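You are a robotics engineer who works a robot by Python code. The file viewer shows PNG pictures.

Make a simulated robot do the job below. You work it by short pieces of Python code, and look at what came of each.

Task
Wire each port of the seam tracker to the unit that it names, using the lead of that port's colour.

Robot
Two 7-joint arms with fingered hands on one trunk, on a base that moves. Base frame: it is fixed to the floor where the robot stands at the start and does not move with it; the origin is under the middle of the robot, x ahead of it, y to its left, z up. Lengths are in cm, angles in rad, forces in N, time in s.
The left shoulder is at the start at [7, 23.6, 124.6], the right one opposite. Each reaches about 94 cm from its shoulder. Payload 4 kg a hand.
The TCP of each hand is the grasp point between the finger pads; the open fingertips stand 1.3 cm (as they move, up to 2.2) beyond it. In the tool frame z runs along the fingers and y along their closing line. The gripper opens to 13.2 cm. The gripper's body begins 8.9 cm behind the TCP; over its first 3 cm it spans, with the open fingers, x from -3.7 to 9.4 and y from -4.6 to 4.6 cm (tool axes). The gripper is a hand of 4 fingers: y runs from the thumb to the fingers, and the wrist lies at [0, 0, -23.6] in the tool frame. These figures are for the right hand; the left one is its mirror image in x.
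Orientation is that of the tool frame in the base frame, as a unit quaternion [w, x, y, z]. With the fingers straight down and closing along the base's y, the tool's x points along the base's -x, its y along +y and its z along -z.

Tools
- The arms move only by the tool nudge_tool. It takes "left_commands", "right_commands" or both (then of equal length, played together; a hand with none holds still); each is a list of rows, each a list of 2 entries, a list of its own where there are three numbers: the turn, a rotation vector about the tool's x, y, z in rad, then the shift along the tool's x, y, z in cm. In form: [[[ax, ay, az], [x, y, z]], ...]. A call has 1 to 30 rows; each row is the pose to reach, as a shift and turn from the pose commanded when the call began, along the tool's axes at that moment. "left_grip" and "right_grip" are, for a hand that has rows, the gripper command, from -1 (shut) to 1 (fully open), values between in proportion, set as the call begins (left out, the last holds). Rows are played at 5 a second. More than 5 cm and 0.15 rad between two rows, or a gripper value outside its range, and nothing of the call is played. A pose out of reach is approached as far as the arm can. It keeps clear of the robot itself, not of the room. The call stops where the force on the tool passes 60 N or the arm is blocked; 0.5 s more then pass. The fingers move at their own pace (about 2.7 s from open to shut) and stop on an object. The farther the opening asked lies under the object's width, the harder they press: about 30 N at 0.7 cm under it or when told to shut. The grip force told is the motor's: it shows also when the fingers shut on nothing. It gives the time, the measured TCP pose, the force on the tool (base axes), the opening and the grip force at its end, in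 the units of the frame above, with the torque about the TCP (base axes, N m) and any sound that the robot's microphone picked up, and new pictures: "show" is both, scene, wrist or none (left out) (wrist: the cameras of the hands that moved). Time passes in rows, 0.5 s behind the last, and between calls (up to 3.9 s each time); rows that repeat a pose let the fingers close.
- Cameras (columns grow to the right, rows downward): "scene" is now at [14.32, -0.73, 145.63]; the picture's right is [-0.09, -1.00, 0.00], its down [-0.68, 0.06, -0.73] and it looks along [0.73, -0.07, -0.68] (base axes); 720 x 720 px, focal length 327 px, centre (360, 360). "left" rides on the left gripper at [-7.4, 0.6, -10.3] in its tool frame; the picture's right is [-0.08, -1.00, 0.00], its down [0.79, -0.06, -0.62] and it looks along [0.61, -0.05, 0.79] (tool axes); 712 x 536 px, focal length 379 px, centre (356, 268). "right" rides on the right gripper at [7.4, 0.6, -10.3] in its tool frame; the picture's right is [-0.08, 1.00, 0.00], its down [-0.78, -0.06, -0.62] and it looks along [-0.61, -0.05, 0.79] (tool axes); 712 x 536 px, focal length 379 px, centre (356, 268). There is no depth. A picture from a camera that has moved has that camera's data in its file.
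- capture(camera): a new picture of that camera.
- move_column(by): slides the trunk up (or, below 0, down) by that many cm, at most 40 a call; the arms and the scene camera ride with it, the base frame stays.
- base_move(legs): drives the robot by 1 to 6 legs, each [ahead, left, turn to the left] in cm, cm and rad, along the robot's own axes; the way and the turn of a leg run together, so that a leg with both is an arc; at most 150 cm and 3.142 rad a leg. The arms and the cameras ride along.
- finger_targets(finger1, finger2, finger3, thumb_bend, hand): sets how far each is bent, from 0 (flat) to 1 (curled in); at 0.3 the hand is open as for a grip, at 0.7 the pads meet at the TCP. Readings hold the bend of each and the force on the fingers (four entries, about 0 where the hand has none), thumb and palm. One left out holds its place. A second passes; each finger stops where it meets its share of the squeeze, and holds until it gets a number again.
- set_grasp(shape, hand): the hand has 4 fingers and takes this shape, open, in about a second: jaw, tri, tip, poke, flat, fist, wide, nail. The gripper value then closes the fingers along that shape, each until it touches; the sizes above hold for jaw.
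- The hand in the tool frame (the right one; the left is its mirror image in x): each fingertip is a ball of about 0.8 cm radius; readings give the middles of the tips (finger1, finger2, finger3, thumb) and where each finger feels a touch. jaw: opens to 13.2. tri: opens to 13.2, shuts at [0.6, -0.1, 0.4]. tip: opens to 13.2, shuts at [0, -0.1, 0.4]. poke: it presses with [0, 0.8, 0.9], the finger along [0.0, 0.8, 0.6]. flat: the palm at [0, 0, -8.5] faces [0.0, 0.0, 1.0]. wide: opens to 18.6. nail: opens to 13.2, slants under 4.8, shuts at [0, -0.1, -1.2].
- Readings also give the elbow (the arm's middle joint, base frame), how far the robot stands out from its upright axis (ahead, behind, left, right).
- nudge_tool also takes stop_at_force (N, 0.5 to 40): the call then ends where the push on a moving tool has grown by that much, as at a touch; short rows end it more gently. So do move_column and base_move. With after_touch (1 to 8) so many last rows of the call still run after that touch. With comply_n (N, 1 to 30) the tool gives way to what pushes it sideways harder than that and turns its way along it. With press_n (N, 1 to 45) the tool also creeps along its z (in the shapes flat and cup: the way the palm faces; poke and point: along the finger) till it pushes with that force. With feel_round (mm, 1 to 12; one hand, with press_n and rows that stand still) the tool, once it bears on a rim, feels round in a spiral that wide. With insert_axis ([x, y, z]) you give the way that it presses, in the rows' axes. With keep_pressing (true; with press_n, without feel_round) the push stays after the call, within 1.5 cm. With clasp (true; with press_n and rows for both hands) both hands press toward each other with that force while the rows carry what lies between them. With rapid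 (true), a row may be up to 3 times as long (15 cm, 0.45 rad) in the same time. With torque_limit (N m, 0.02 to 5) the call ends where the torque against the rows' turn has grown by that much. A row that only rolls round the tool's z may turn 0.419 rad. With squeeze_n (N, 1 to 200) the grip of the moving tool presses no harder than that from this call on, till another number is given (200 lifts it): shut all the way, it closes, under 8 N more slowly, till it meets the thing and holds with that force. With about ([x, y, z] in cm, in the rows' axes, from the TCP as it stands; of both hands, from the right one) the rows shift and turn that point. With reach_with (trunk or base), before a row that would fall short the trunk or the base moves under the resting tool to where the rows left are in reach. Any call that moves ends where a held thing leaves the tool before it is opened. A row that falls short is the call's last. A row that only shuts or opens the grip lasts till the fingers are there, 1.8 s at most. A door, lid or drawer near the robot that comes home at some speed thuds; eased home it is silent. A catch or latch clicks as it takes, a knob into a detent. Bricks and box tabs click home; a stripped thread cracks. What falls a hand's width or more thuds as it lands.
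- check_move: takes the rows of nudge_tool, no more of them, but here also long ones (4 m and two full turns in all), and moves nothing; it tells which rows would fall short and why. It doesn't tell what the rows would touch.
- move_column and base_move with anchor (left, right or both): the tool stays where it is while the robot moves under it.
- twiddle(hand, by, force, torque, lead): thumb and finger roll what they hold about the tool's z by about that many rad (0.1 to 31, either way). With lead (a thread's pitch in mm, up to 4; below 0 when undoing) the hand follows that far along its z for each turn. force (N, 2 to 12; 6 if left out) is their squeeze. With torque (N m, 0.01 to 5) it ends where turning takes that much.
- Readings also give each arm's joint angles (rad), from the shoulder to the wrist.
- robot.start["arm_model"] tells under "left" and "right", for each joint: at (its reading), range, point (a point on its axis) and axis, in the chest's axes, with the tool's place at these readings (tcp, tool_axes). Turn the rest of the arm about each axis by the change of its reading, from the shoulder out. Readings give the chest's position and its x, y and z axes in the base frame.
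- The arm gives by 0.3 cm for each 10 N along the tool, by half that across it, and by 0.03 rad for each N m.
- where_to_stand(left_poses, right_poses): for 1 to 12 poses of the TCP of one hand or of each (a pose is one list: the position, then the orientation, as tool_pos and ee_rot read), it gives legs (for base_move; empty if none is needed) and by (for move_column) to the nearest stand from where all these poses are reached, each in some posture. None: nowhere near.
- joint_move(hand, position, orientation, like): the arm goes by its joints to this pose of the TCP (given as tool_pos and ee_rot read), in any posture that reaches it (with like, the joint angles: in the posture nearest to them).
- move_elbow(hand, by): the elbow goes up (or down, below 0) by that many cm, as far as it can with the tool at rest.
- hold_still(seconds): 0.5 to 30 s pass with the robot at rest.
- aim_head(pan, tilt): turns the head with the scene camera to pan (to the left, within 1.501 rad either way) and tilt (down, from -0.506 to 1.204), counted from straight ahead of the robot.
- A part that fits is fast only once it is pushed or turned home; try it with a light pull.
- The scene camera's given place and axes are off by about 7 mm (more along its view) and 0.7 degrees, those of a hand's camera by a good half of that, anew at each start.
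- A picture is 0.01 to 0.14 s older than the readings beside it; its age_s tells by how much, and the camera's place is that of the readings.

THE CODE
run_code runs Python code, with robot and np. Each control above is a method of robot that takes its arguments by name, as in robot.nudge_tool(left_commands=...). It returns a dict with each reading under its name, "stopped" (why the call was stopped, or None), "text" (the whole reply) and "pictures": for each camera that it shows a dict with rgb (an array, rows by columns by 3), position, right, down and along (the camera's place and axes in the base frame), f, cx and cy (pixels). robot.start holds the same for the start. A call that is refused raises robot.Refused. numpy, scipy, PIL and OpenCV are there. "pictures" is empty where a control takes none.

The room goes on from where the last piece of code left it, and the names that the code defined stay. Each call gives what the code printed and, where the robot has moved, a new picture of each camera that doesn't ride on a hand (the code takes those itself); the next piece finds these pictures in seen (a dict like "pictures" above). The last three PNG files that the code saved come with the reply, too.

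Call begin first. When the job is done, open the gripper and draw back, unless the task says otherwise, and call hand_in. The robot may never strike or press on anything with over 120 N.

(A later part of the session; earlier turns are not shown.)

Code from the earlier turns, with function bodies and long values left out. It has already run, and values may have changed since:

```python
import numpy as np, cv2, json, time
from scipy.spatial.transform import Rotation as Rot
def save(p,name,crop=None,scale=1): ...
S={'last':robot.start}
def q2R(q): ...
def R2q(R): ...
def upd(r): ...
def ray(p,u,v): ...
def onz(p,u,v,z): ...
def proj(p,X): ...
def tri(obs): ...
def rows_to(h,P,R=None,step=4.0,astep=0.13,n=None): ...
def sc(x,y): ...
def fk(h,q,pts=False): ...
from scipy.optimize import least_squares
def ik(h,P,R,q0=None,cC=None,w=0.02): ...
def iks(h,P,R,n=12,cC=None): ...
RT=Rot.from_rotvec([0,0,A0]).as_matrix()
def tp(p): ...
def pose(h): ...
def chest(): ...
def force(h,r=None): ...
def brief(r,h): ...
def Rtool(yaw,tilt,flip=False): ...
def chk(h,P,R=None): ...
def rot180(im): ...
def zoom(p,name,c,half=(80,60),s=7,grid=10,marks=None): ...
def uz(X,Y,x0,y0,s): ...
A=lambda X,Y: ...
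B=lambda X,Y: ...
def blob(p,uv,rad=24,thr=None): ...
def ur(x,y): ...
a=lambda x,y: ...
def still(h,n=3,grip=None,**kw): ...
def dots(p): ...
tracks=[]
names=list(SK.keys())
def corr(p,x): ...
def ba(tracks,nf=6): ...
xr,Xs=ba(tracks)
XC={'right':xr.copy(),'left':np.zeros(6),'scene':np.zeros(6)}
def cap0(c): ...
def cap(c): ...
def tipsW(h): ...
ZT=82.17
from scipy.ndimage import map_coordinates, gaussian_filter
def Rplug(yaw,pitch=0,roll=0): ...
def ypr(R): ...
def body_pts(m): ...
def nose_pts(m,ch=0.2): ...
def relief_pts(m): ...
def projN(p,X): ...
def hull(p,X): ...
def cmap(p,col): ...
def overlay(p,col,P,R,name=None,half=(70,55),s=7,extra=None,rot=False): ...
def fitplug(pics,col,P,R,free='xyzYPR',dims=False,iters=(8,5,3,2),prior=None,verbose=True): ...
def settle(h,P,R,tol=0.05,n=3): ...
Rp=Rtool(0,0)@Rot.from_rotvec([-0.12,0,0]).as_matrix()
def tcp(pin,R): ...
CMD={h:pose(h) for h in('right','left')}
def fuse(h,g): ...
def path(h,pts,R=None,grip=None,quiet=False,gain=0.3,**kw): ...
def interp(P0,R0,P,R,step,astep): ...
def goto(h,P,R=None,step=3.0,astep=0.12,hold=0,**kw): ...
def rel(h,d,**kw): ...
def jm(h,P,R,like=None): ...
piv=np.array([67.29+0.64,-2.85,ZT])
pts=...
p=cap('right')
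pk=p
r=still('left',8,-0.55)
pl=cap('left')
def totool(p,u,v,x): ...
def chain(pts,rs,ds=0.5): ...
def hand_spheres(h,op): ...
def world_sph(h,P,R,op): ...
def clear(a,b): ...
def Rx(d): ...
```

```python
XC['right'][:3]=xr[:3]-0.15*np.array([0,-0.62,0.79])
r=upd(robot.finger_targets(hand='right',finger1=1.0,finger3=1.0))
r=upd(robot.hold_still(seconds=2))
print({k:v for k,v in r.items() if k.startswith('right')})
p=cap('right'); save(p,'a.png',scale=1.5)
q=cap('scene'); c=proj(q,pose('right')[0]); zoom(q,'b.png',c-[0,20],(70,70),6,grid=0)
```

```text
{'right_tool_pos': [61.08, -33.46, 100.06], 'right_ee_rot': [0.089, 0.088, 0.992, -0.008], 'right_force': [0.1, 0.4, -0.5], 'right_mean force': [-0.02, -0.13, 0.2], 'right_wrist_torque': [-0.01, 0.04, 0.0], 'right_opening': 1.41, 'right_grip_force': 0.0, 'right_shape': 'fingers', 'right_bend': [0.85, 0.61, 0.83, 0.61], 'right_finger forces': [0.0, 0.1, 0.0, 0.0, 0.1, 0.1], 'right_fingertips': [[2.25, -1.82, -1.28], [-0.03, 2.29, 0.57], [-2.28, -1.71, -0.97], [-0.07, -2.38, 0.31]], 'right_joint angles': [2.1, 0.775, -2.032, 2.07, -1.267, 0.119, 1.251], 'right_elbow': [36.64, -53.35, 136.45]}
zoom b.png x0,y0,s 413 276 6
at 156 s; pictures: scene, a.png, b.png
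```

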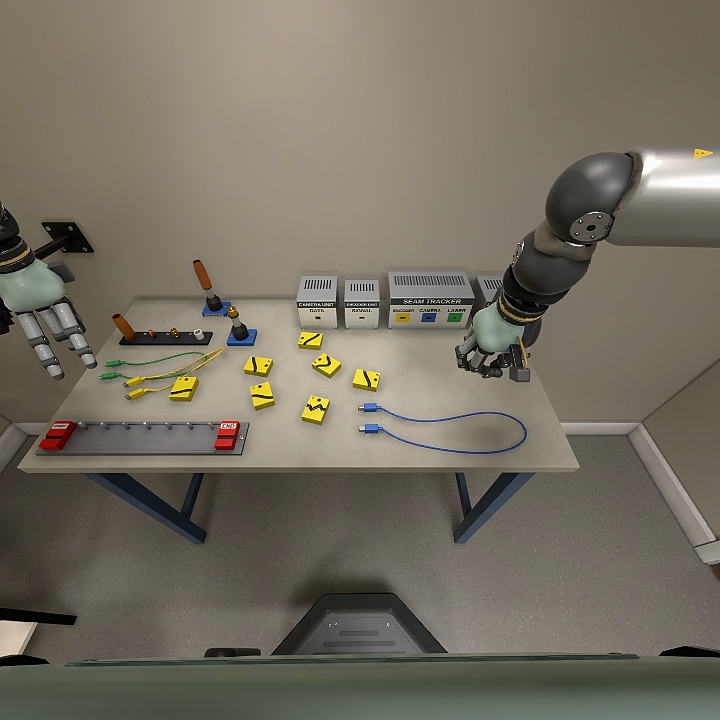

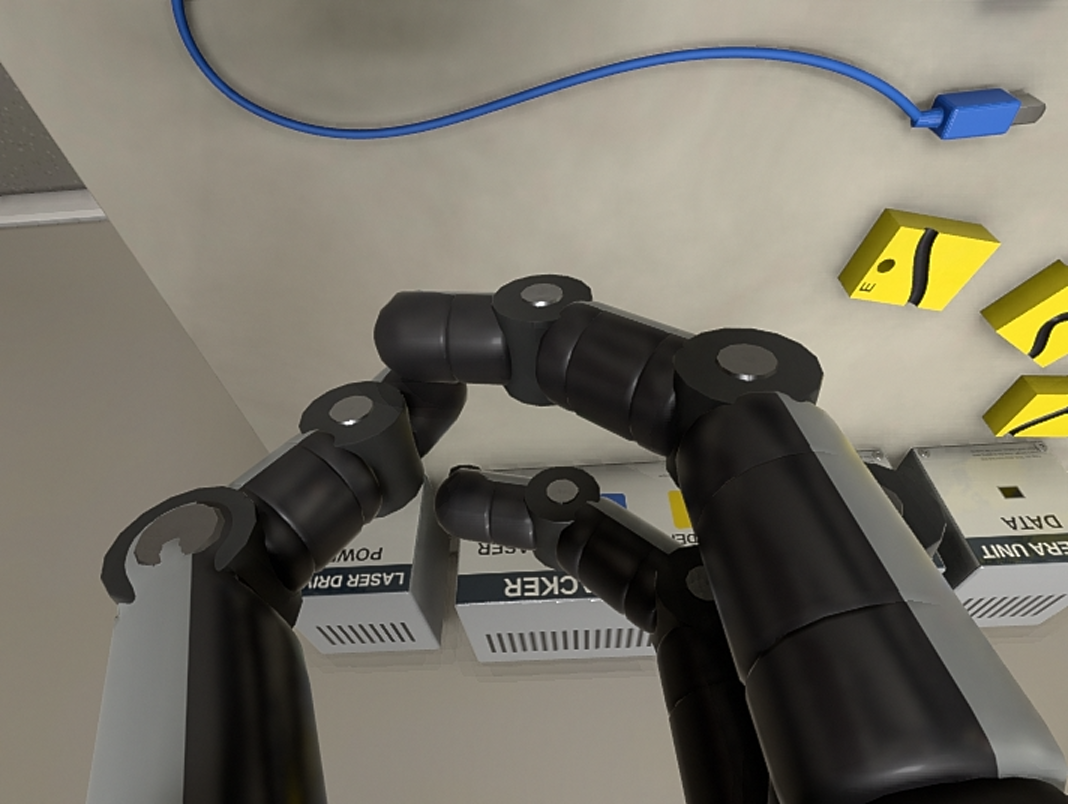

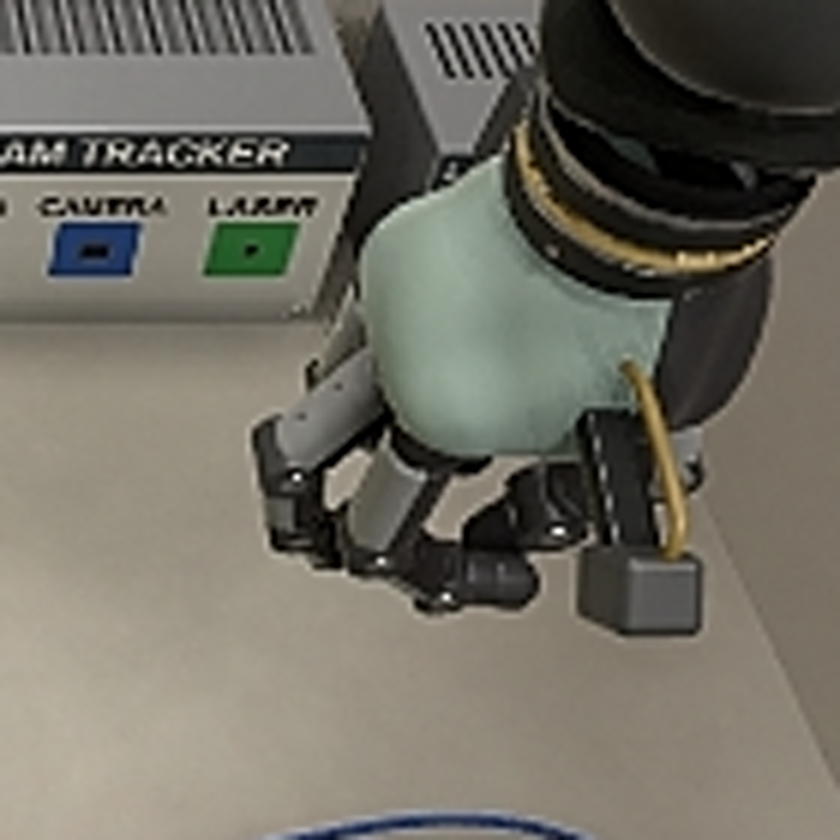

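```python
def hs(h,r=None):
    r=r or S['last']; print(h,r[h+'_shape'],'open',r[h+'_opening'],'gf',r[h+'_grip_force'],'bend',r[h+'_bend'],'ff',r[h+'_finger forces'],'tips',r[h+'_fingertips'])
r=upd(robot.set_grasp(shape='tip',hand='right')); still('right',8,-0.7); hs('right')
for sq in (8,15,30):
    still('right',8,-1,squeeze_n=sq); hs('right')
r=upd(robot.finger_targets(hand='right',finger1=0,finger3=0)); hs('right')
r=upd(robot.hold_still(seconds=2)); hs('right')
r=upd(robot.set_grasp(shape='tip',hand='right')); still('right',8,-0.55); hs('right')
```

```text
right tip open 2.14 gf 0.0 bend [0.01, 0.64, 0.01, 0.63] ff [0.0, 0.0, 0.0, 0.0, 0.1, 0.0] tips [[2.28, 10.29, -1.15], [0.04, 1.76, 0.46], [-2.3, 10.27, -1.26], [0.0, -2.05, 0.33]]
right tip open 0.02 gf 8.5 bend [0.26, 0.71, 0.24, 0.7] ff [0.0, 0.1, 0.1, 0.1, 0.0, 0.0] tips [[2.27, 7.79, 0.43], [0.05, 0.47, 0.54], [-2.34, 7.98, 0.32], [0.02, -0.75, 0.33]]
right tip open 0.02 gf 15.3 bend [0.27, 0.72, 0.26, 0.71] ff [0.0, 0.0, 0.1, 0.1, 0.0, 0.0] tips [[2.27, 7.79, 0.43], [0.05, 0.47, 0.54], [-2.28, 7.73, 0.42], [0.02, -0.65, 0.29]]
right tip open 0.02 gf 30.1 bend [0.27, 0.72, 0.27, 0.72] ff [0.1, 0.1, 0.0, 0.1, 0.0, 0.0] tips [[2.27, 7.79, 0.43], [0.05, 0.47, 0.54], [-2.28, 7.73, 0.42], [0.05, -0.63, 0.19]]
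right fingers open 9.61 gf 0.1 bend [0.01, 0.72, 0.01, 0.72] ff [0.0, 0.0, 0.1, 0.0, 0.1, 0.0] tips [[2.32, 10.17, -1.08], [0.05, 0.47, 0.54], [-2.28, 10.32, -1.26], [0.05, -0.63, 0.19]]
right fingers open 9.64 gf 0.1 bend [0.01, 0.72, 0.0, 0.72] ff [0.0, 0.0, 0.0, 0.0, 0.0, 0.1] tips [[2.3, 10.2, -1.21], [0.05, 0.47, 0.54], [-2.28, 10.32, -1.26], [0.05, -0.63, 0.19]]
right tip open 2.96 gf 0.1 bend [0.04, 0.61, 0.01, 0.61] ff [0.0, 0.0, 0.0, 0.0, 0.1, 0.1] tips [[2.29, 9.84, -0.79], [0.03, 2.2, 0.56], [-2.36, 10.33, -1.21], [0.03, -2.47, 0.33]]
at 175 s; pictures: scene
```

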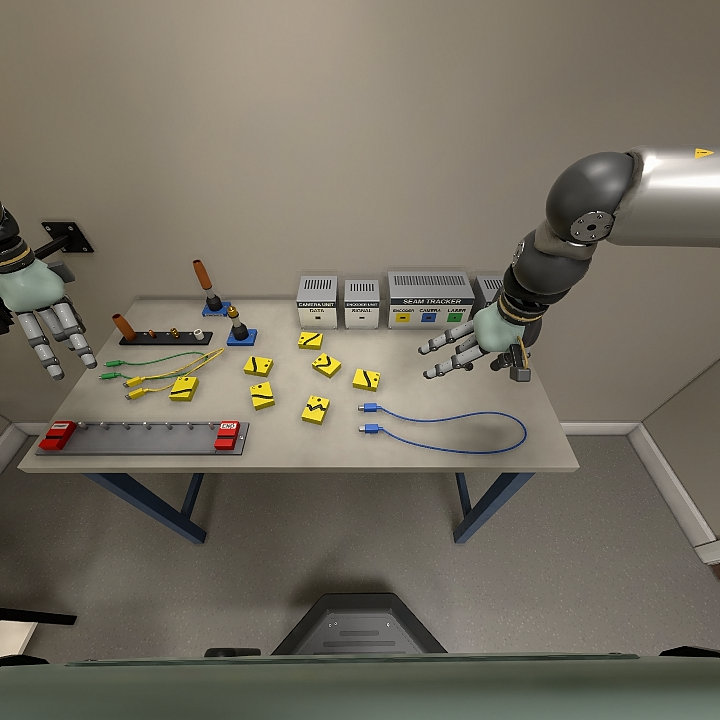

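```python
def hand_spheres(h,op):
    d=(op-3.09)/2
    s=chain([[0,2.3+d,0.5],[0,3.9+0.8*d,-1.3],[0,4.9+0.5*d,-4.45],[0,3.0,-9]],[0.82,1.15,1.3,1.3])
    s+=chain([[0,-2.45-d,0.35],[0,-3.15-0.8*d,-1.7],[0,-4.9-0.5*d,-4.55],[0,-3.2,-9]],[0.95,1.3,1.5,1.5])
    for x in(-2.3,2.3): s+=chain([[x,10.2,-1.15],[x,3.0,-9]],[0.9,1.3])+chain([[x,8.0,0.4],[x,6.4,-5.0],[x,3.0,-9]],[0.9,1.2,1.3])
    for x in(-1.5,1.5):
        for y in(-2.3,0,2.3): s+=[np.r_[x,y,-11,2.6]]
    s+=chain([[0,0,-13],[0,0,-26]],[4.6,5.2],2)
    s+=chain([[4,0.6,-12],[8,0.6,-10.8]],[1.3,2.3],1)+[np.r_[-5,0,-12,2.0]]
    s=np.array(s)
    if h=='left': s[:,0]*=-1
    return s
for t1,t2 in [(0,45),(-15,35),(-15,45),(-25,35),(-25,40),(-30,40)]:
    res=[]
    for sg,f1 in((90,False),(90,True),(-90,False),(-90,True)):
        R2=Rtool(0,t2,False); R1=Rx(sg)@Rtool(0,t1,f1)
        cs=[]
        for op1,op2,b1_,b2_ in [(1.0,3.2,0,0),(1.0,3.2,0,2),(1.0,3.2,0,4),(1.0,1.6,0,0),(2.6,1.6,0,0),(2.6,1.6,2,0),(2.6,1.6,4,0)]:
            cs.append(float(clear(world_sph('left',tcp([-0.7,0,0],R1)-b1_*R1[:,2],R1,op1),world_sph('right',tcp([-1.95,0,0],R2)-b2_*R2[:,2],R2,op2))[0]))
        print(t1,t2,sg,f1,cs)
for f1 in (False,True):
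    print('pick',f1)
    for o in iks('left',[68.3,-2.2,83.5],Rtool(90,-25,f1),n=10)[:3]: print('   ',o)
for yaw,roll in [(90,-90),(90,-60),(60,-60),(45,-60),(60,-45)]:
    Rp_=Rplug(yaw,0,roll); print('hand',yaw,roll)
    for o in iks('left',[70,-5,100],Rp_@Rx(90)@Rtool(0,-25,False),n=6)[:2]: print('  L',o)
    for o in iks('right',[70,-5,100],Rp_@Rtool(0,40,False),n=6)[:2]: print('  R',o)
```

```text
0 45 90 False [0.4, 1.16, 1.83, 0.24, 0.84, 0.5, 1.04]
0 45 90 True [0.15, 0.59, 1.86, 0.05, 0.45, 0.37, 0.99]
0 45 -90 False [-2.03, -1.26, 0.26, -2.03, -2.03, -1.35, -1.19]
0 45 -90 True [-2.07, -1.95, -1.92, -2.07, -2.07, -1.16, -0.61]
-15 35 90 False [0.67, 1.16, 1.6, 0.41, 0.98, 0.75, 1.6]
-15 35 90 True [0.44, 0.81, 2.04, 0.24, 0.59, 0.64, 1.57]
-15 35 -90 False [-1.34, 0.25, 1.43, -1.34, -1.34, 0.36, 0.05]
-15 35 -90 True [-1.46, -1.04, -0.72, -1.46, -1.46, -0.67, 0.26]
-15 45 90 False [0.67, 1.47, 2.55, 0.41, 0.98, 0.91, 1.82]
-15 45 90 True [0.56, 1.13, 2.5, 0.33, 0.78, 0.81, 1.78]
-15 45 -90 False [-0.92, 0.76, 2.15, -0.92, -0.92, 0.67, 0.3]
-15 45 -90 True [-1.03, -0.69, 0.08, -1.03, -1.03, -0.45, 0.71]
-25 35 90 False [0.84, 1.36, 2.01, 0.51, 1.05, 1.03, 2.09]
-25 35 90 True [0.72, 1.12, 2.4, 0.39, 0.78, 0.95, 2.07]
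-25 35 -90 False [0.33, 1.19, 2.42, 0.33, 0.33, 1.1, 1.15]
-25 35 -90 True [0.07, 0.09, 0.58, 0.07, 0.07, 0.74, 1.06]
-25 40 90 False [0.84, 1.51, 2.54, 0.51, 1.05, 1.11, 2.19]
-25 40 90 True [0.76, 1.28, 2.62, 0.43, 0.85, 1.03, 2.16]
-25 40 -90 False [0.57, 1.33, 2.64, 0.57, 0.57, 1.15, 1.25]
-25 40 -90 True [0.24, 0.28, 0.97, 0.24, 0.24, 0.91, 1.64]
-30 40 90 False [0.93, 1.58, 2.69, 0.54, 1.08, 1.24, 2.4]
-30 40 90 True [0.85, 1.39, 2.76, 0.46, 0.92, 1.17, 2.37]
-30 40 -90 False [1.0, 1.45, 2.78, 0.6, 1.05, 1.29, 1.78]
-30 40 -90 True [0.73, 0.91, 1.59, 0.54, 0.73, 1.29, 2.01]
pick False
    (array([ 1.425,  0.419, -1.745,  1.566, -0.941,  0.054, -0.442]), np.float64(0.5253919688245956), array([ 54.612,  34.825, 118.958]))
    (array([ 0.391, -0.229, -0.381,  1.561,  0.969, -1.987,  2.683]), np.float64(0.020000000520792094), array([37.492, 14.506, 94.369]))
pick True
    (array([ 0.356, -0.27 , -0.314,  1.59 ,  0.8  , -1.956, -0.357]), np.float64(0.051579760969925115), array([36.392, 13.334, 94.199]))
hand 90 -90
  L (array([ 1.834,  0.35 , -1.826,  1.613, -0.956,  0.35 , -0.187]), np.float64(0.5104939899246972), array([ 54.775,  32.568, 132.262]))
  R (array([ 0.636,  0.974, -1.397,  2.154,  0.514, -0.23 , -2.347]), np.float64(0.35878825227657396), array([ 35.469, -50.564, 106.838]))
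hand 90 -60
  L (array([ 1.851,  0.063, -2.151,  1.059, -0.908,  1.157, -0.208]), np.float64(0.4147319629476569), array([ 55.987,  23.082, 132.266]))
  R (array([ 0.492,  0.899, -0.746,  2.25 , -0.471, -0.52 , -1.617]), np.float64(0.26346145681957545), array([ 34.948, -49.432, 104.842]))
hand 60 -60
  L (array([ 1.65 , -0.169, -2.546,  0.522,  0.869,  1.843,  0.911]), np.float64(0.020000000000000906), array([ 56.071,  15.938, 124.379]))
  R (array([ 0.918,  0.639, -1.679,  2.297,  1.208, -1.222, -2.484]), np.float64(0.21631031754557473), array([ 45.349, -41.799, 105.933]))
  R (array([ 1.74 ,  0.524, -2.09 ,  2.319, -0.743, -1.335, -0.078]), np.float64(0.1942675340788811), array([ 53.204, -38.619, 128.018]))
hand 45 -60
  R (array([ 1.013,  0.565, -1.405,  2.253, -0.596, -1.707, -0.758]), np.float64(0.26062082213888527), array([ 48.515, -39.574, 108.314]))
  R (array([-0.022, -0.232, -0.759,  2.22 ,  1.201, -0.704,  2.604]), np.float64(0.16979670259830126), array([ 23.495, -13.47 ,  90.933]))
hand 60 -45
  R (array([ 0.158, -0.043, -0.637,  2.297,  1.169, -1.345,  2.763]), np.float64(0.21626960238116677), array([ 29.902, -20.213,  90.488]))
  R (array([ 1.396,  0.724, -1.56 ,  2.307, -0.976, -1.061, -0.158]), np.float64(0.2059614989409977), array([ 49.613, -44.254, 119.413]))
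at 175 s; pictures: none, as the robot has not moved
```

```python
goto('right',[62,-38,105],Rtool(0,20))
goto('left',[64,36,108],Rtool(90,0))
o=iks('left',[64,26,106],Rtool(90,-15),n=10)
for x in o: print(x)
```

```text
t=176.6 right pos=[ 62.02 -38.08 104.94] F=[-0.6  0.1 -0.3] T=[ 0.01  0.01 -0.01] open=2.96 gf=0.1 q=[ 2.33  1.35 -2.04  2.23 -1.46  0.02  0.86] stop=None
t=179.0 left pos=[ 64.07  36.09 107.93] F=[ 0.  -0.7 -0.5] T=[-0.02  0.02  0.01] open=3.04 gf=0.1 q=[-0.48  2.4   0.46  1.9  -1.13  0.6  -0.71] stop=None
(array([-0.61 ,  2.31 ,  0.612,  1.96 , -0.941,  0.629, -0.512]), np.float64(0.25579787679108845), array([ 38.204,  47.815, 143.085]))
(array([ 2.276,  0.966, -2.133,  1.924, -1.248,  0.531, -0.604]), np.float64(0.2181494921288183), array([ 39.715,  50.434, 137.215]))
(array([ 2.507, -0.243,  2.49 ,  1.952,  1.015,  0.609,  0.196]), np.float64(0.07542411139097371), array([ 44.146,  16.836, 150.291]))
at 179 s; pictures: scene
```

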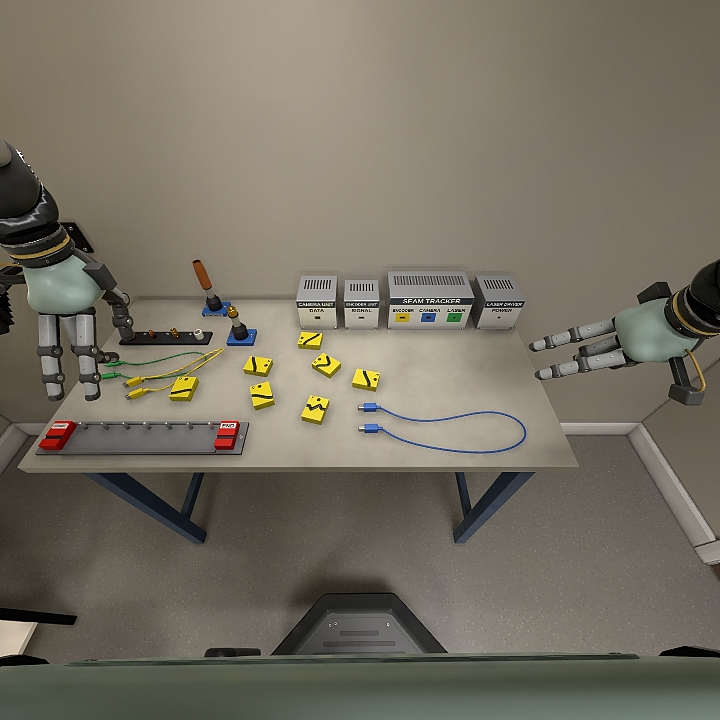

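```python
r=jm('left',[64,26,108],Rtool(90,-15),like=[2.276,0.966,-2.133,1.924,-1.248,0.531,-0.604])
print(r['left_elbow'])
```

```text
t=185.3 left pos=[ 63.89  25.92 108.06] F=[0.6 0.3 0.7] T=[ 0.04 -0.    0.03] open=3.04 gf=0.0 q=[ 2.27  0.98 -2.04  1.92 -1.33  0.56 -0.62] stop=None
[47.96, 42.96, 136.86]
at 185 s; pictures: scene
```

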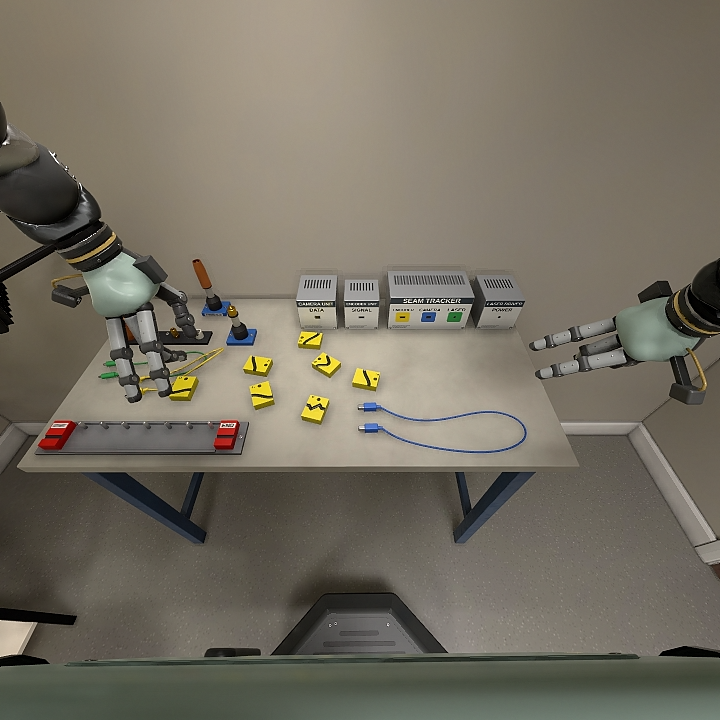

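```python
still('left',2,0.6)
CL=[]
for P,R in [([76,8,93],Rtool(90,0)),([76,8,92],Rtool(90,-25)),([75,6,92],Rtool(135,-10)),([74,4,92],Rtool(180,0)),([72,3,92],Rtool(180,-25)),([76,8,93],Rtool(215,0)),([76,8,98],Rtool(135,10)),([76,10,92],Rtool(45,0)),([74,8,92],Rtool(10,0)),([74,9,92],Rtool(60,-20))]:
    goto('left',P,R,hold=1); CL.append(cap0('left'))
save(np.vstack([np.hstack([CL[i]['rgb'] for i in range(j,j+5)]) for j in (0,5)]),'a.png',scale=0.5)
```

```text
t=189.8 left pos=[75.96  7.97 93.06] F=[ 0.   0.3 -0.1] T=[-0.01  0.03  0.02] open=10.5 gf=0.1 q=[ 1.88  0.19 -2.11  1.33 -1.17  0.4  -0.43] stop=None
t=190.9 left pos=[75.94  8.02 92.01] F=[-0.3  0.7 -0.7] T=[-0.03 -0.03  0.02] open=10.5 gf=0.1 q=[ 1.75  0.52 -1.98  1.46 -0.88  0.42 -0.52] stop=None
t=193.1 left pos=[74.87  6.1  91.91] F=[ 0.3 -0.3  0.3] T=[ 0.03 -0.    0.02] open=10.5 gf=0.0 q=[ 1.75  0.36 -1.88  1.52 -1.16  0.11  0.4 ] stop=None
t=195.1 left pos=[73.92  3.8  91.85] F=[0.9 0.2 0.3] T=[-0.01  0.01 -0.02] open=10.5 gf=0.0 q=[ 1.79  0.15 -1.98  1.32 -1.25  0.3   1.18] stop=None
t=196.4 left pos=[72.04  2.93 92.02] F=[0.1 0.1 0.4] T=[ 0.01  0.01 -0.01] open=10.5 gf=0.1 q=[ 1.83  0.23 -1.99  1.83 -1.17 -0.28  1.58] stop=None
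t=199.2 left pos=[76.01  8.03 93.06] F=[ 0.5 -0.1 -0.1] T=[-0.   -0.03  0.04] open=10.5 gf=0.1 q=[ 1.81  0.21 -2.    1.3  -1.26  0.33  1.7 ] stop=None
t=202.3 left pos=[76.08  8.1  98.1 ] F=[ 0.6  0.6 -0.5] T=[ 0.01  0.01 -0.04] open=10.5 gf=0.1 q=[ 2.   -0.06 -2.38  1.11 -1.2   0.8   0.27] stop=None
t=205.5 left pos=[76.05  9.84 92.01] F=[ 0.2 -0.7 -0.5] T=[ 0.02 -0.02 -0.01] open=10.5 gf=0.0 q=[ 1.92  0.2  -2.24  1.37 -1.05  0.45 -1.18] stop=None
t=207.2 left pos=[73.97  7.96 91.89] F=[-0.7 -0.2  0.1] T=[-0.02 -0.    0.01] open=10.5 gf=0.0 q=[ 1.94  0.19 -2.22  1.46 -1.03  0.42 -1.7 ] stop=None
t=209.4 left pos=[74.17  9.09 92.07] F=[-0.8  0.7 -0.3] T=[ 0.01 -0.02  0.01] open=10.5 gf=0.0 q=[ 1.77  0.39 -2.01  1.3  -1.1   0.58 -1.11] stop=None
at 209 s; pictures: scene, a.png
```

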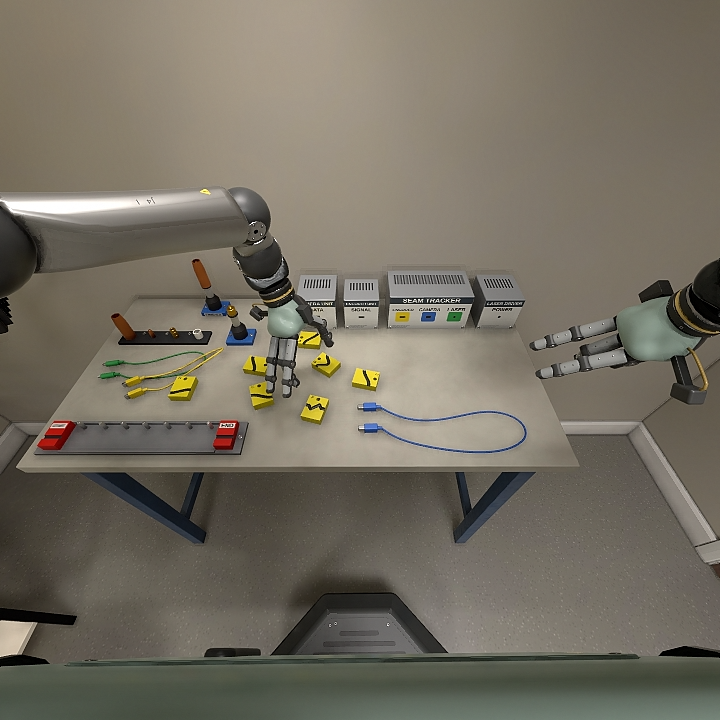

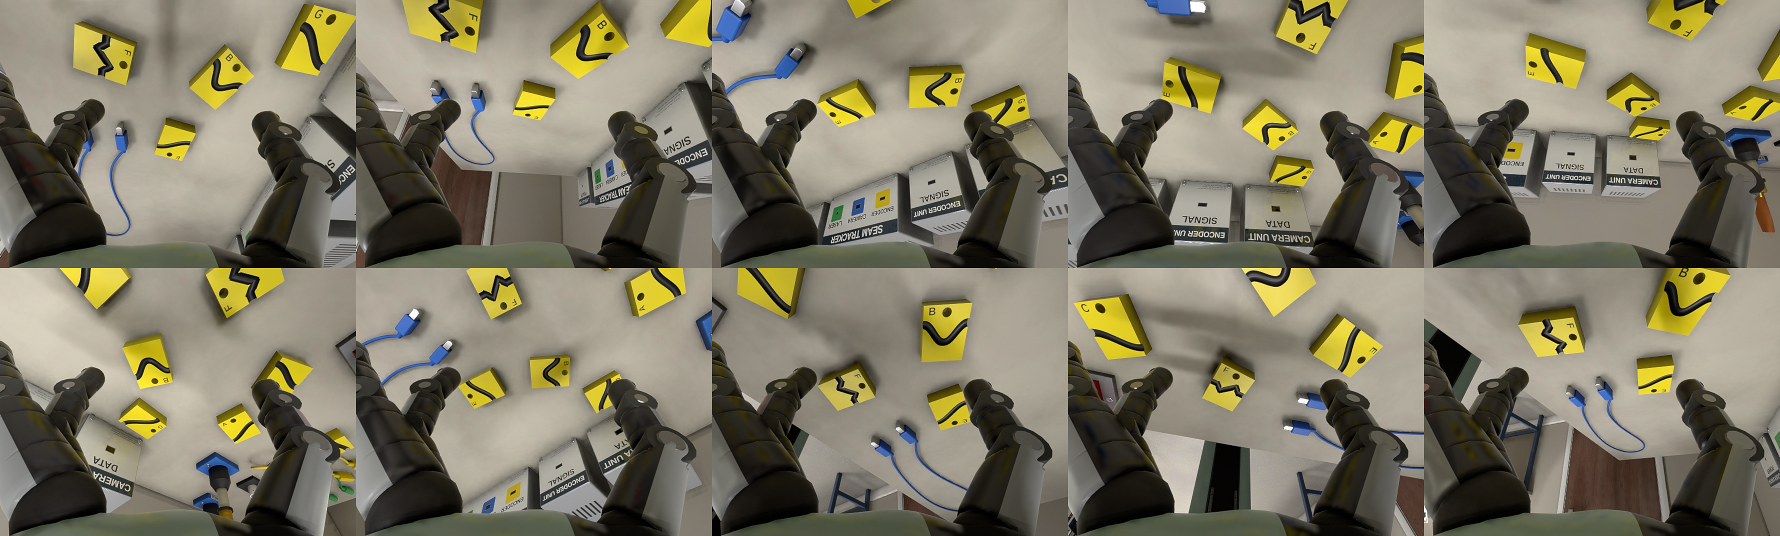

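```python
goto('left',[68.3,0,93],Rtool(90,-20),grip=-0.55,hold=6)
X12=Xs.copy()
trk=[[(p,u,v,'right') for p,u,v in o] for o in tracks]
for p in CL:
    for d in dots(p):
        c=onz(p,*d,84.2); k=np.argmin(np.linalg.norm(X12[:6,:2]-c[:2],axis=1))
        if np.linalg.norm(X12[k,:2]-c[:2])<1.3: trk[k].append((p,*d,'left'))
    for j,k in enumerate(names):
        uv=proj(p,X12[6+j])
        if 30<uv[0]<680 and 30<uv[1]<505 and (X12[6+j]-p['position'])@p['along']>0:
            g=gaussian_filter(p['rgb'].astype(float).max(2),1.0); x0,y0=int(uv[0])-8,int(uv[1])-8
            w=g[y0:y0+17,x0:x0+17]; yy,xx=np.unravel_index(w.argmin(),w.shape)
            b=blob(p,(x0+xx,y0+yy),rad=14)
            if b is not None and 25<len(b[1])/16<300 and np.ptp(b[1],axis=0).max()<24: trk[6+j].append((p,*b[0],'left'))
print([len(t) for t in trk])
ids={}
for t in trk:
    for o in t: ids.setdefault(id(o[0]),len(ids))
NP=len(ids); NX=len(trk)
def pcorr(p,x,n):
    q=corr(p,x); Rn=Rot.from_rotvec(n[3:]).as_matrix(); c=q['position']+12*q['along']
    for k in('right','down','along'): q[k]=Rn@q[k]
    q['position']=c+n[:3]-12*q['along']; return q
pics={id(o[0]):(o[0],o[3]) for t in trk for o in t}
def f(v):
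    xc={'right':v[:6],'left':v[6:12]}; X=v[12:12+3*NX].reshape(-1,3); N=v[12+3*NX:].reshape(-1,6)
    Q={k:pcorr(p,xc[h],N[ids[k]]) for k,(p,h) in pics.items()}; r=[]
    for t,Xi in zip(trk,X):
        for o in t: r+=list((proj(Q[id(o[0])],Xi)-o[1:3])/0.4)
    return np.r_[r,v[:3]/0.3,v[3:6]/0.007,v[6:9]/0.3,v[9:12]/0.007,(N[:,:3]/0.07).ravel(),(N[:,3:]/0.003).ravel(),(X[:6,2]-X[:6,2].mean())/0.03,(X[6:,2]-X[6:,2].mean())/0.03]
s=least_squares(f,np.r_[xr,np.zeros(6),X12.ravel(),np.zeros(6*NP)],loss='soft_l1',x_scale='jac',max_nfev=25)
print(s.x[:6],s.x[6:12]); XB=s.x[12:12+3*NX].reshape(-1,3); print(XB)
N=s.x[12+3*NX:].reshape(-1,6); print(N.std(0)); print(np.median(np.abs(s.fun[:2*sum(map(len,trk))]))*0.4)
print(np.sqrt(np.diag(np.linalg.inv(s.jac.T@s.jac)))[:12])
```

```text
t=211.6 left pos=[68.27  0.02 93.04] F=[ 0.   0.5 -0.1] T=[-0.    0.01 -0.02] open=3.13 gf=0.0 q=[ 1.7   0.45 -1.78  1.71 -1.06  0.19 -0.27] stop=None
[15, 20, 19, 8, 11, 6, 8, 8, 3, 4, 10, 8]
[-0.04  -0.255  0.584  0.002 -0.     0.003] [-0.063  0.26  -0.257 -0.005  0.001 -0.007]
[[ 70.075   8.368  83.879]
 [ 75.544  -4.216  83.877]
 [ 81.89    9.048  83.891]
 [ 80.061  21.684  83.888]
 [ 89.239  14.024  83.898]
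 [ 73.866  21.996  83.886]
 [ 93.766 -12.016  86.545]
 [ 93.722 -18.813  86.54 ]
 [ 93.688 -25.625  86.531]
 [ 93.579 -37.324  86.543]
 [ 93.882  -1.351  86.542]
 [ 94.003  10.147  86.536]]
[0.061 0.062 0.049 0.001 0.001 0.001]
0.0575677063512785
[0.039 0.073 0.057 0.002 0.002 0.001 0.049 0.075 0.064 0.002 0.002 0.002]
at 212 s; pictures: scene
```

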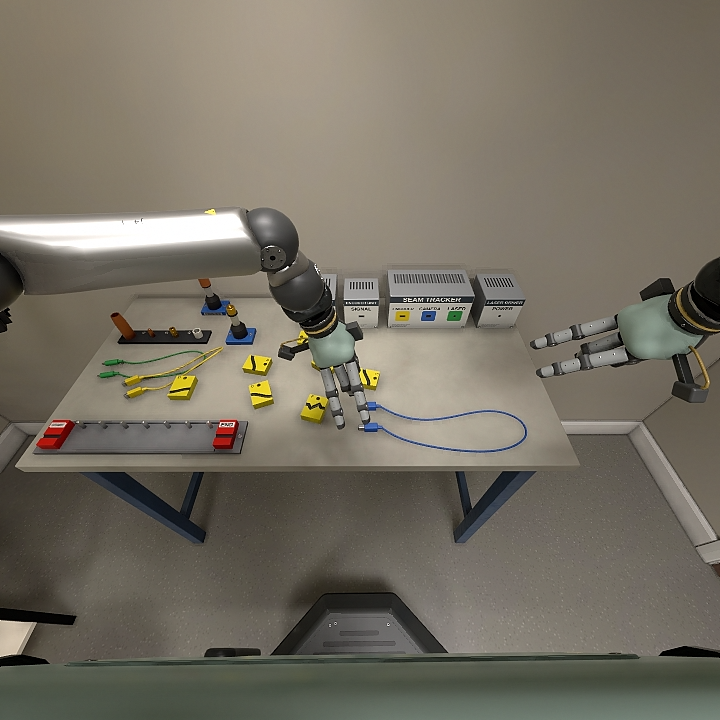

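```python
XC['right']=s.x[:6].copy(); XC['left']=s.x[6:12].copy()
SK={k:XB[6+j].copy() for j,k in enumerate(names)}; DOT0=XB[:6].copy(); YAWB=-0.5; ZT=82.1
p1=cap('left'); cl=[corr(CL[i],XC['left']) for i in (2,6,8)]
Pf,Rf,_=fitplug([p1]+cl,'blue',[68.25,-1.45,82.95],Rplug(93,0,90),free='xyzY')
yaw=ypr(Rf)[0]; R1=Rtool(yaw,-20); G1=Pf+Rf@[-0.75,0,0]; G1[2]=ZT+1.1
goto('left',tcp(G1,R1)-3*R1[:,2],R1,hold=1)
p2=cap('left')
Pf,Rf,_=fitplug([p1,p2]+cl,'blue',Pf,Rf,free='xyzY')
save(np.hstack([overlay(p,'blue',Pf,Rf,half=(90,70),s=4) for p in (p1,p2)]),'a.png')
print(G1,tipsW('left'))
```

```text
blue P [68.64  -1.4   82.964] ypr [90.28 -0.   90.  ] n 240 med res 0.68 
t=213.0 left pos=[68.49 -0.83 86.26] F=[ 0.3 -0.   0.2] T=[ 0.01 -0.01  0.02] open=3.16 gf=0.1 q=[ 1.58  0.4  -1.83  1.63 -0.98  0.1  -0.32] stop=None
blue P [68.574 -1.505 82.899] ypr [91.54 -0.   90.  ] n 325 med res 0.79 
[68.643 -2.15  83.2  ] [[58.39   1.663 86.5  ]
 [66.279 -0.987 85.769]
 [58.387 -2.637 88.047]
 [70.927 -0.926 86.066]]
at 213 s; pictures: scene, a.png
```

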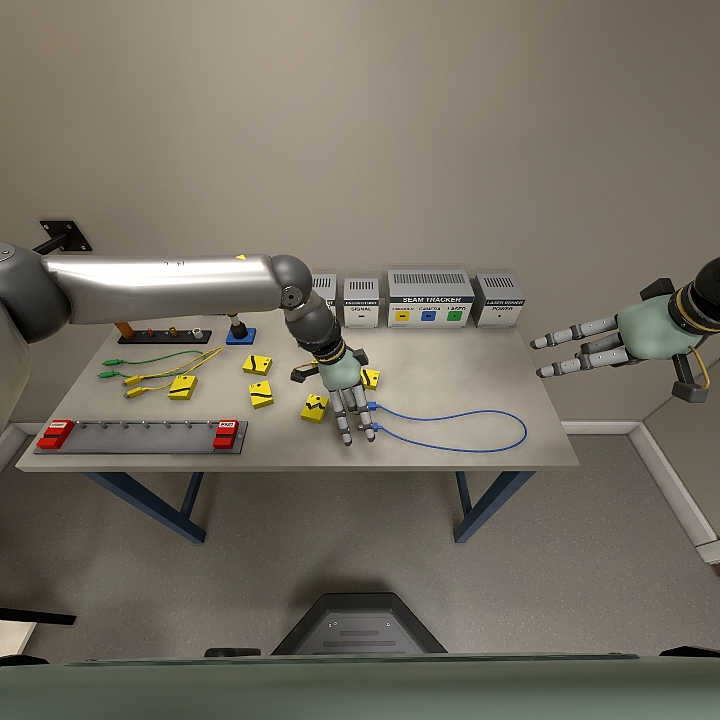

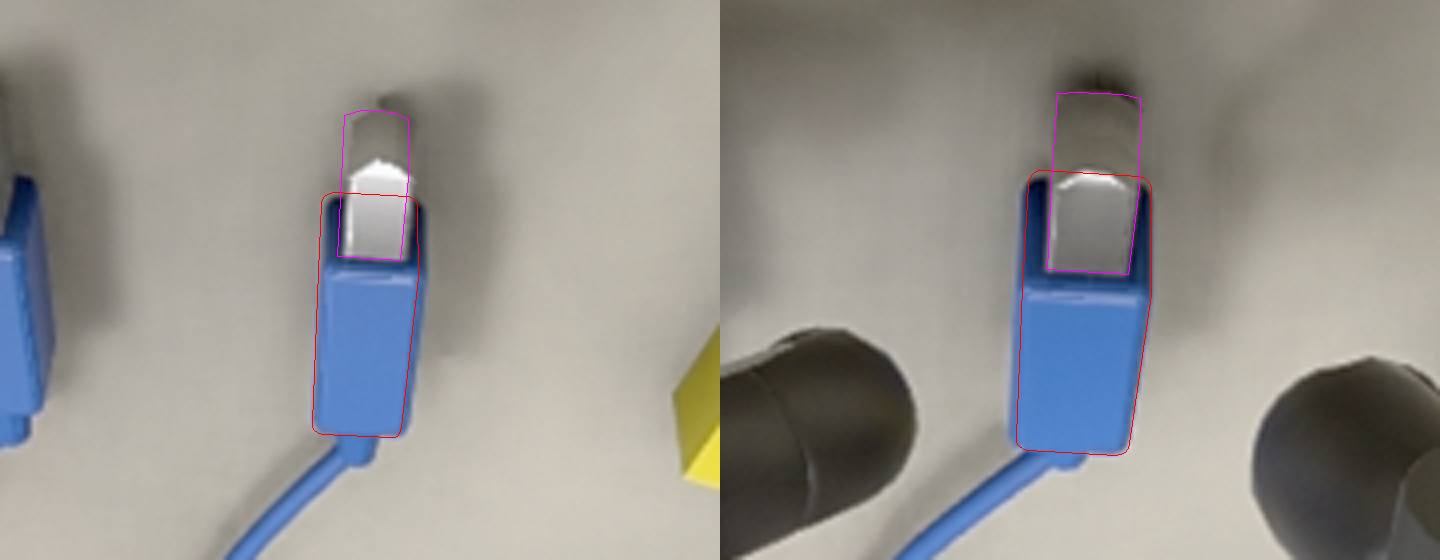

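```python
still('left',4,-0.63)
R1=Rtool(91,-20); G1=np.array([68.58,-2.25,83.15])
goto('left',tcp(G1,R1),R1,step=0.4,stop_at_force=4)
p=cap('left'); a=overlay(p,'blue',Pf,Rf,half=(90,70),s=4)
r=still('left',10,-1,squeeze_n=15); hs('left'); brief(r,'left')
p=cap('left'); b=overlay(p,'blue',Pf,Rf,half=(90,70),s=4)
save(np.hstack([a,b]),'a.png')
```

```text
t=216.3 left pos=[68.52 -2.09 83.54] F=[-0.2  1.   1.8] T=[ 0.01 -0.01  0.01] open=2.38 gf=0.1 q=[ 1.53  0.36 -1.85  1.58 -0.95  0.07 -0.33] stop=None
left tip open 1.11 gf 14.9 bend [0.24, 0.68, 0.17, 0.66] ff [1.8, 12.3, 0.1, 0.0, 12.2, 0.1] tips [[-2.25, 8.17, 0.14], [0.08, 1.14, 0.51], [2.27, 8.56, 0.12], [-0.03, -1.41, 0.3]]
t=219.2 left pos=[68.42 -1.99 83.68] F=[-0.9  0.   2.3] T=[-0.    0.17  0.  ] open=1.11 gf=14.9 q=[ 1.53  0.36 -1.85  1.57 -0.95  0.08 -0.33] stop=None
at 219 s; pictures: scene, a.png
```

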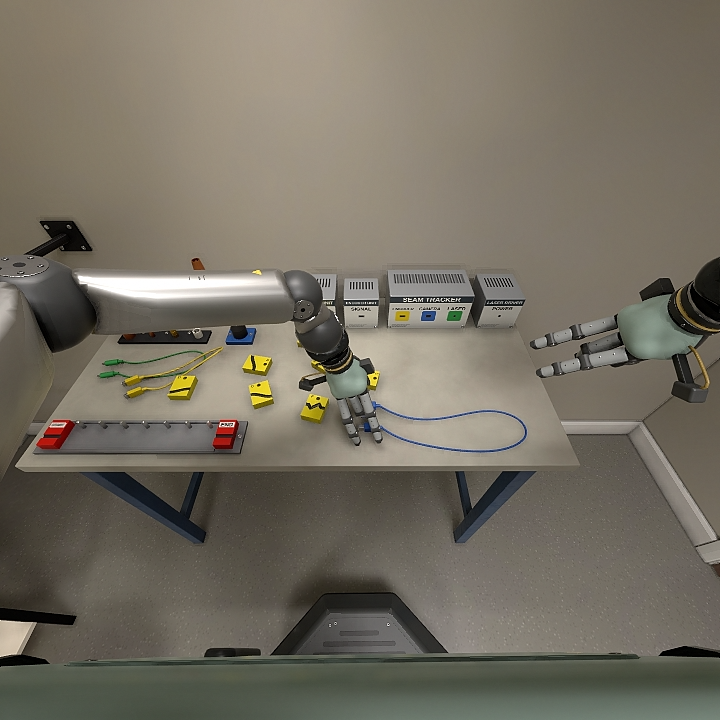

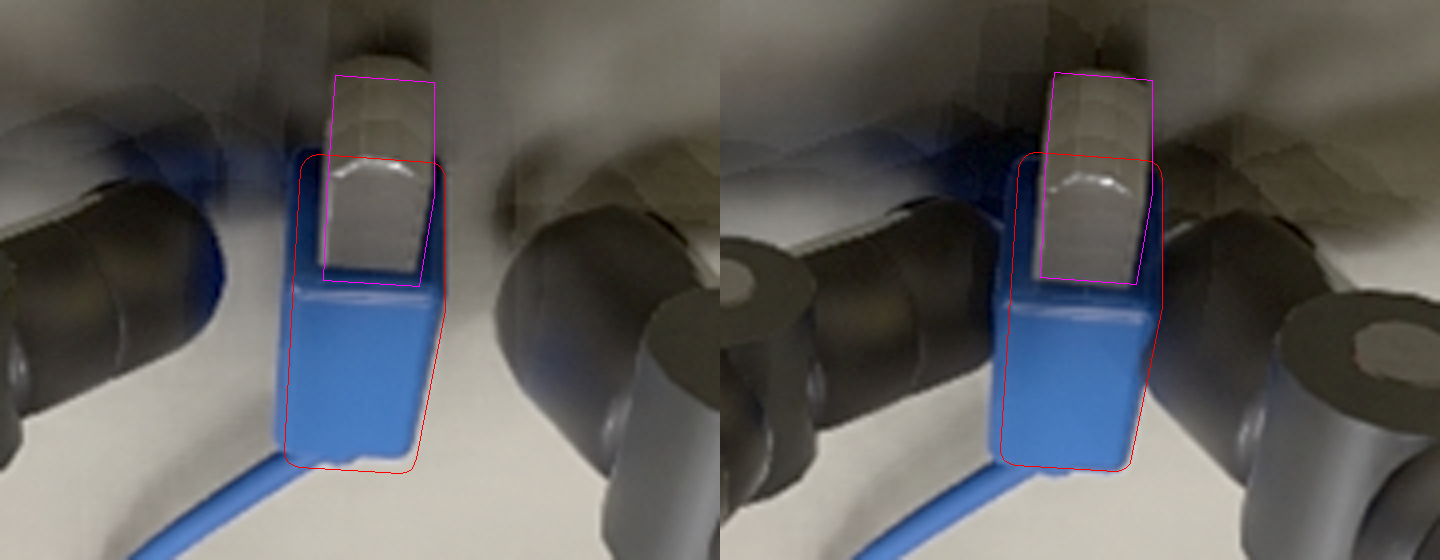

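```python
rel('left',[0,0,4],step=0.8)
goto('left',[70,-6,102],R1,step=2,hold=2); hs('left')
pL=cap('left')
def inhand(h,P,R):
    p,Rh=CMD[h]; return Rh.T@(P-p),Rh.T@R
def fromhand(h,rel_,meas=False):
    p,Rh=pose(h) if meas else CMD[h]; return p+Rh@rel_[0],Rh@rel_[1]
R1g=Rtool(91,-20); relL=(R1g.T@(Pf-np.array([68.47,-2.04,83.62])),R1g.T@Rplug(91,0,-90))
P,R=fromhand('left',relL,True)
P,R,_=fitplug([pL],'blue',P,R); overlay(pL,'blue',P,R,'a.png',half=(90,70),s=5)
def taker(P,R,t2=38,a2=-1.95): 
    R2=R@Rtool(0,t2); return tcp(P+R@[a2,0,0],R2),R2
P2,R2=taker(P,R); print(P2,R2)
chk('right',P2-10*R2[:,2],R2)
print(ik('right',P2-10*R2[:,2],R2))
```

```text
t=220.8 left pos=[68.54 -2.14 87.53] F=[-0.3 -0.3 -0.7] T=[0.02 0.03 0.  ] open=1.17 gf=7.0 q=[ 1.62  0.37 -1.84  1.63 -0.98  0.12 -0.27] stop=None
t=223.1 left pos=[ 70.09  -5.97 101.83] F=[-0.1 -0.7 -0.5] T=[0.02 0.01 0.01] open=1.17 gf=7.0 q=[ 1.82  0.28 -1.69  1.53 -1.17  0.34 -0.2 ] stop=None
left tip open 1.17 gf 7.0 bend [0.27, 0.68, 0.17, 0.66] ff [0.1, 6.1, 0.0, 0.0, 6.1, 0.1] tips [[-2.29, 7.63, 0.46], [0.08, 1.14, 0.51], [2.29, 8.61, 0.07], [-0.01, -1.5, 0.29]]
blue P [ 70.291  -4.913 101.912] ypr [ 91.561   9.73  -91.725] n 71 med res 0.25 
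[ 70.014  -7.089 101.449] [[ 0.636  0.025  0.771]
 [-0.763  0.17   0.624]
 [-0.115 -0.985  0.127]]
right hand would fall short: row 3, 4, 5, 6, 7, 8, 9, 10, 11, 12 (row 3: joint 4 at its end (1 is at the shoulder); short by 1.8 cm and 0.157 rad; another posture of the arm reaches the last pose; with reach_with the robot looks for a place from which the rows are in reach)
(array([ 0.202,  1.203, -1.177,  2.283,  0.675,  0.085, -2.33 ]), np.float64(0.00019008092803711623), np.float64(0.23042745610624893))
at 224 s; pictures: scene, a.png
```

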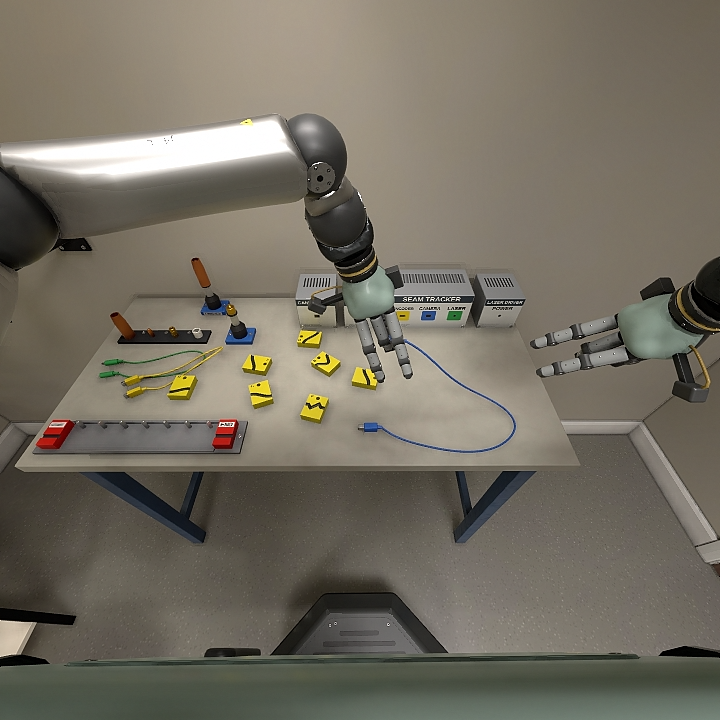

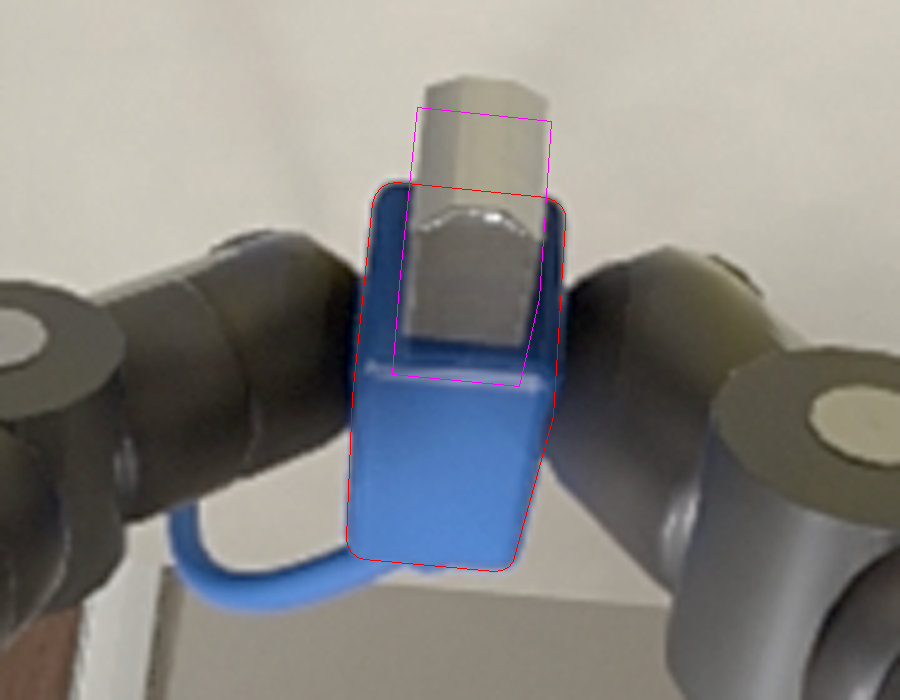

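```python
goto('left',[75,-5,102],R1,step=2,hold=6,grip=-1,squeeze_n=20); hs('left')
P,R=fromhand('left',relL)
P2,R2=taker(P,R); W=P2-9*R2[:,2]; print(W,ypr(R))
def chkpath(h,wps):
    p0,R0=CMD[h]; rows=[]; cur=(p0,R0)
    for P,R in wps:
        for q in interp(*cur,P,R,8,0.3): rows.append([Rot.from_matrix(R0.T@q[1]).as_rotvec().tolist(),(R0.T@(q[0]-p0)).tolist()])
        cur=(np.array(P,float),R)
    t=robot.check_move(**{h+'_commands':rows})['text']; print(len(rows),t.split('\n')[0])
wps=[([64,-30,108],Rtool(60,20)),([64,-22,108],Rplug(90,0,-40)@Rtool(0,38)),(W,R2)]
chkpath('right',wps)
```

```text
t=225.6 left pos=[ 75.08  -4.88 102.24] F=[ 0.6 -0.3  0. ] T=[-0.03 -0.03  0.01] open=1.1 gf=8.8 q=[ 1.83  0.22 -1.74  1.33 -1.18  0.41 -0.35] stop=None
left tip open 1.1 gf 8.8 bend [0.26, 0.67, 0.17, 0.66] ff [0.0, 7.3, 0.1, 0.0, 7.4, 0.0] tips [[-2.25, 7.81, 0.41], [0.08, 1.14, 0.51], [2.26, 8.64, -0.01], [-0.04, -1.41, 0.25]]
[ 67.829 -12.31  101.281] [ 90.974  -0.056 -89.983]
11 every row is in reach
at 226 s; pictures: scene
```

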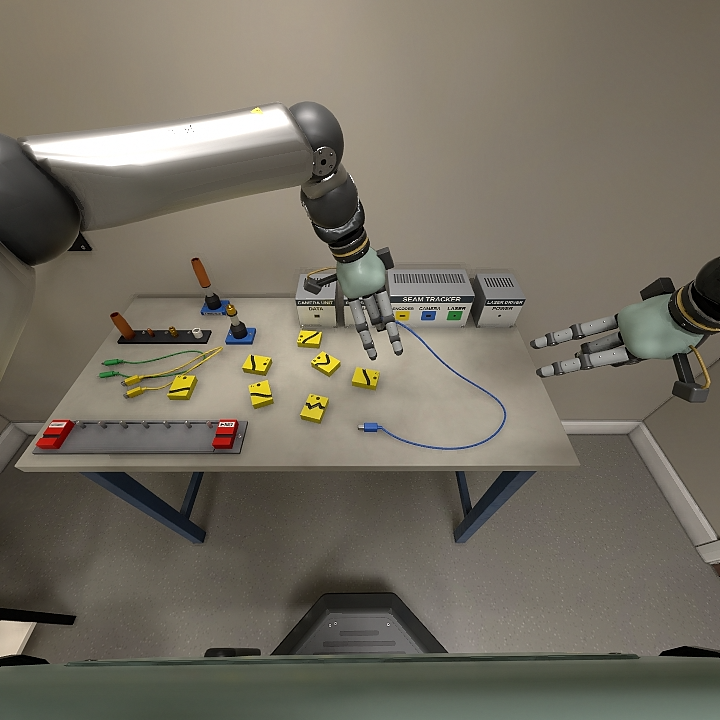

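```python
def pathclear(h,wps,op,opo):
    o='left' if h=='right' else 'right'; B_=world_sph(o,*CMD[o],opo); cur=CMD[h]; out=[]
    for P,R in wps:
        c=[];zs=[]
        for q in interp(*cur,P,R,1.5,0.08):
            A_=world_sph(h,q[0],q[1],op); c.append(clear(A_,B_)[0]); zs.append((A_[:,2]-A_[:,3]).min())
        out.append((float(min(c)),round(float(min(zs)),1))); cur=(np.array(P,float),R)
    print('clearance, lowest z',out); return out
out=pathclear('right',wps,3.0,1.1)
if min(o[0] for o in out)>1.5:
    for P_,R_ in wps: 
        r=goto('right',P_,R_)
        if r['stopped']: break
    pR=cap('right'); save(pR,'a.png',scale=1.5)
```

```text
clearance, lowest z [(16.91, 103.1), (13.34, 100.2), (3.1, 90.2)]
t=228.4 right pos=[ 64.02 -30.01 108.05] F=[-0.4 -0.2 -0.4] T=[0.   0.03 0.  ] open=2.96 gf=0.0 q=[ 2.33  1.18 -2.04  2.03 -1.31  0.42 -0.15] stop=None
t=230.8 right pos=[ 63.96 -22.   108.01] F=[-0.   0.8 -0.7] T=[ 0.01 -0.02 -0.04] open=2.96 gf=0.0 q=[ 2.17  1.56 -2.03  2.36 -0.74  0.13 -0.9 ] stop=None
t=232.9 right pos=[ 67.8  -12.3  101.35] F=[0.6 0.  0.3] T=[ 0.   -0.02  0.  ] open=2.96 gf=0.1 q=[ 1.26  1.16 -2.18  2.26  0.84 -0.17 -2.21] stop=None
at 233 s; pictures: scene, a.png
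```

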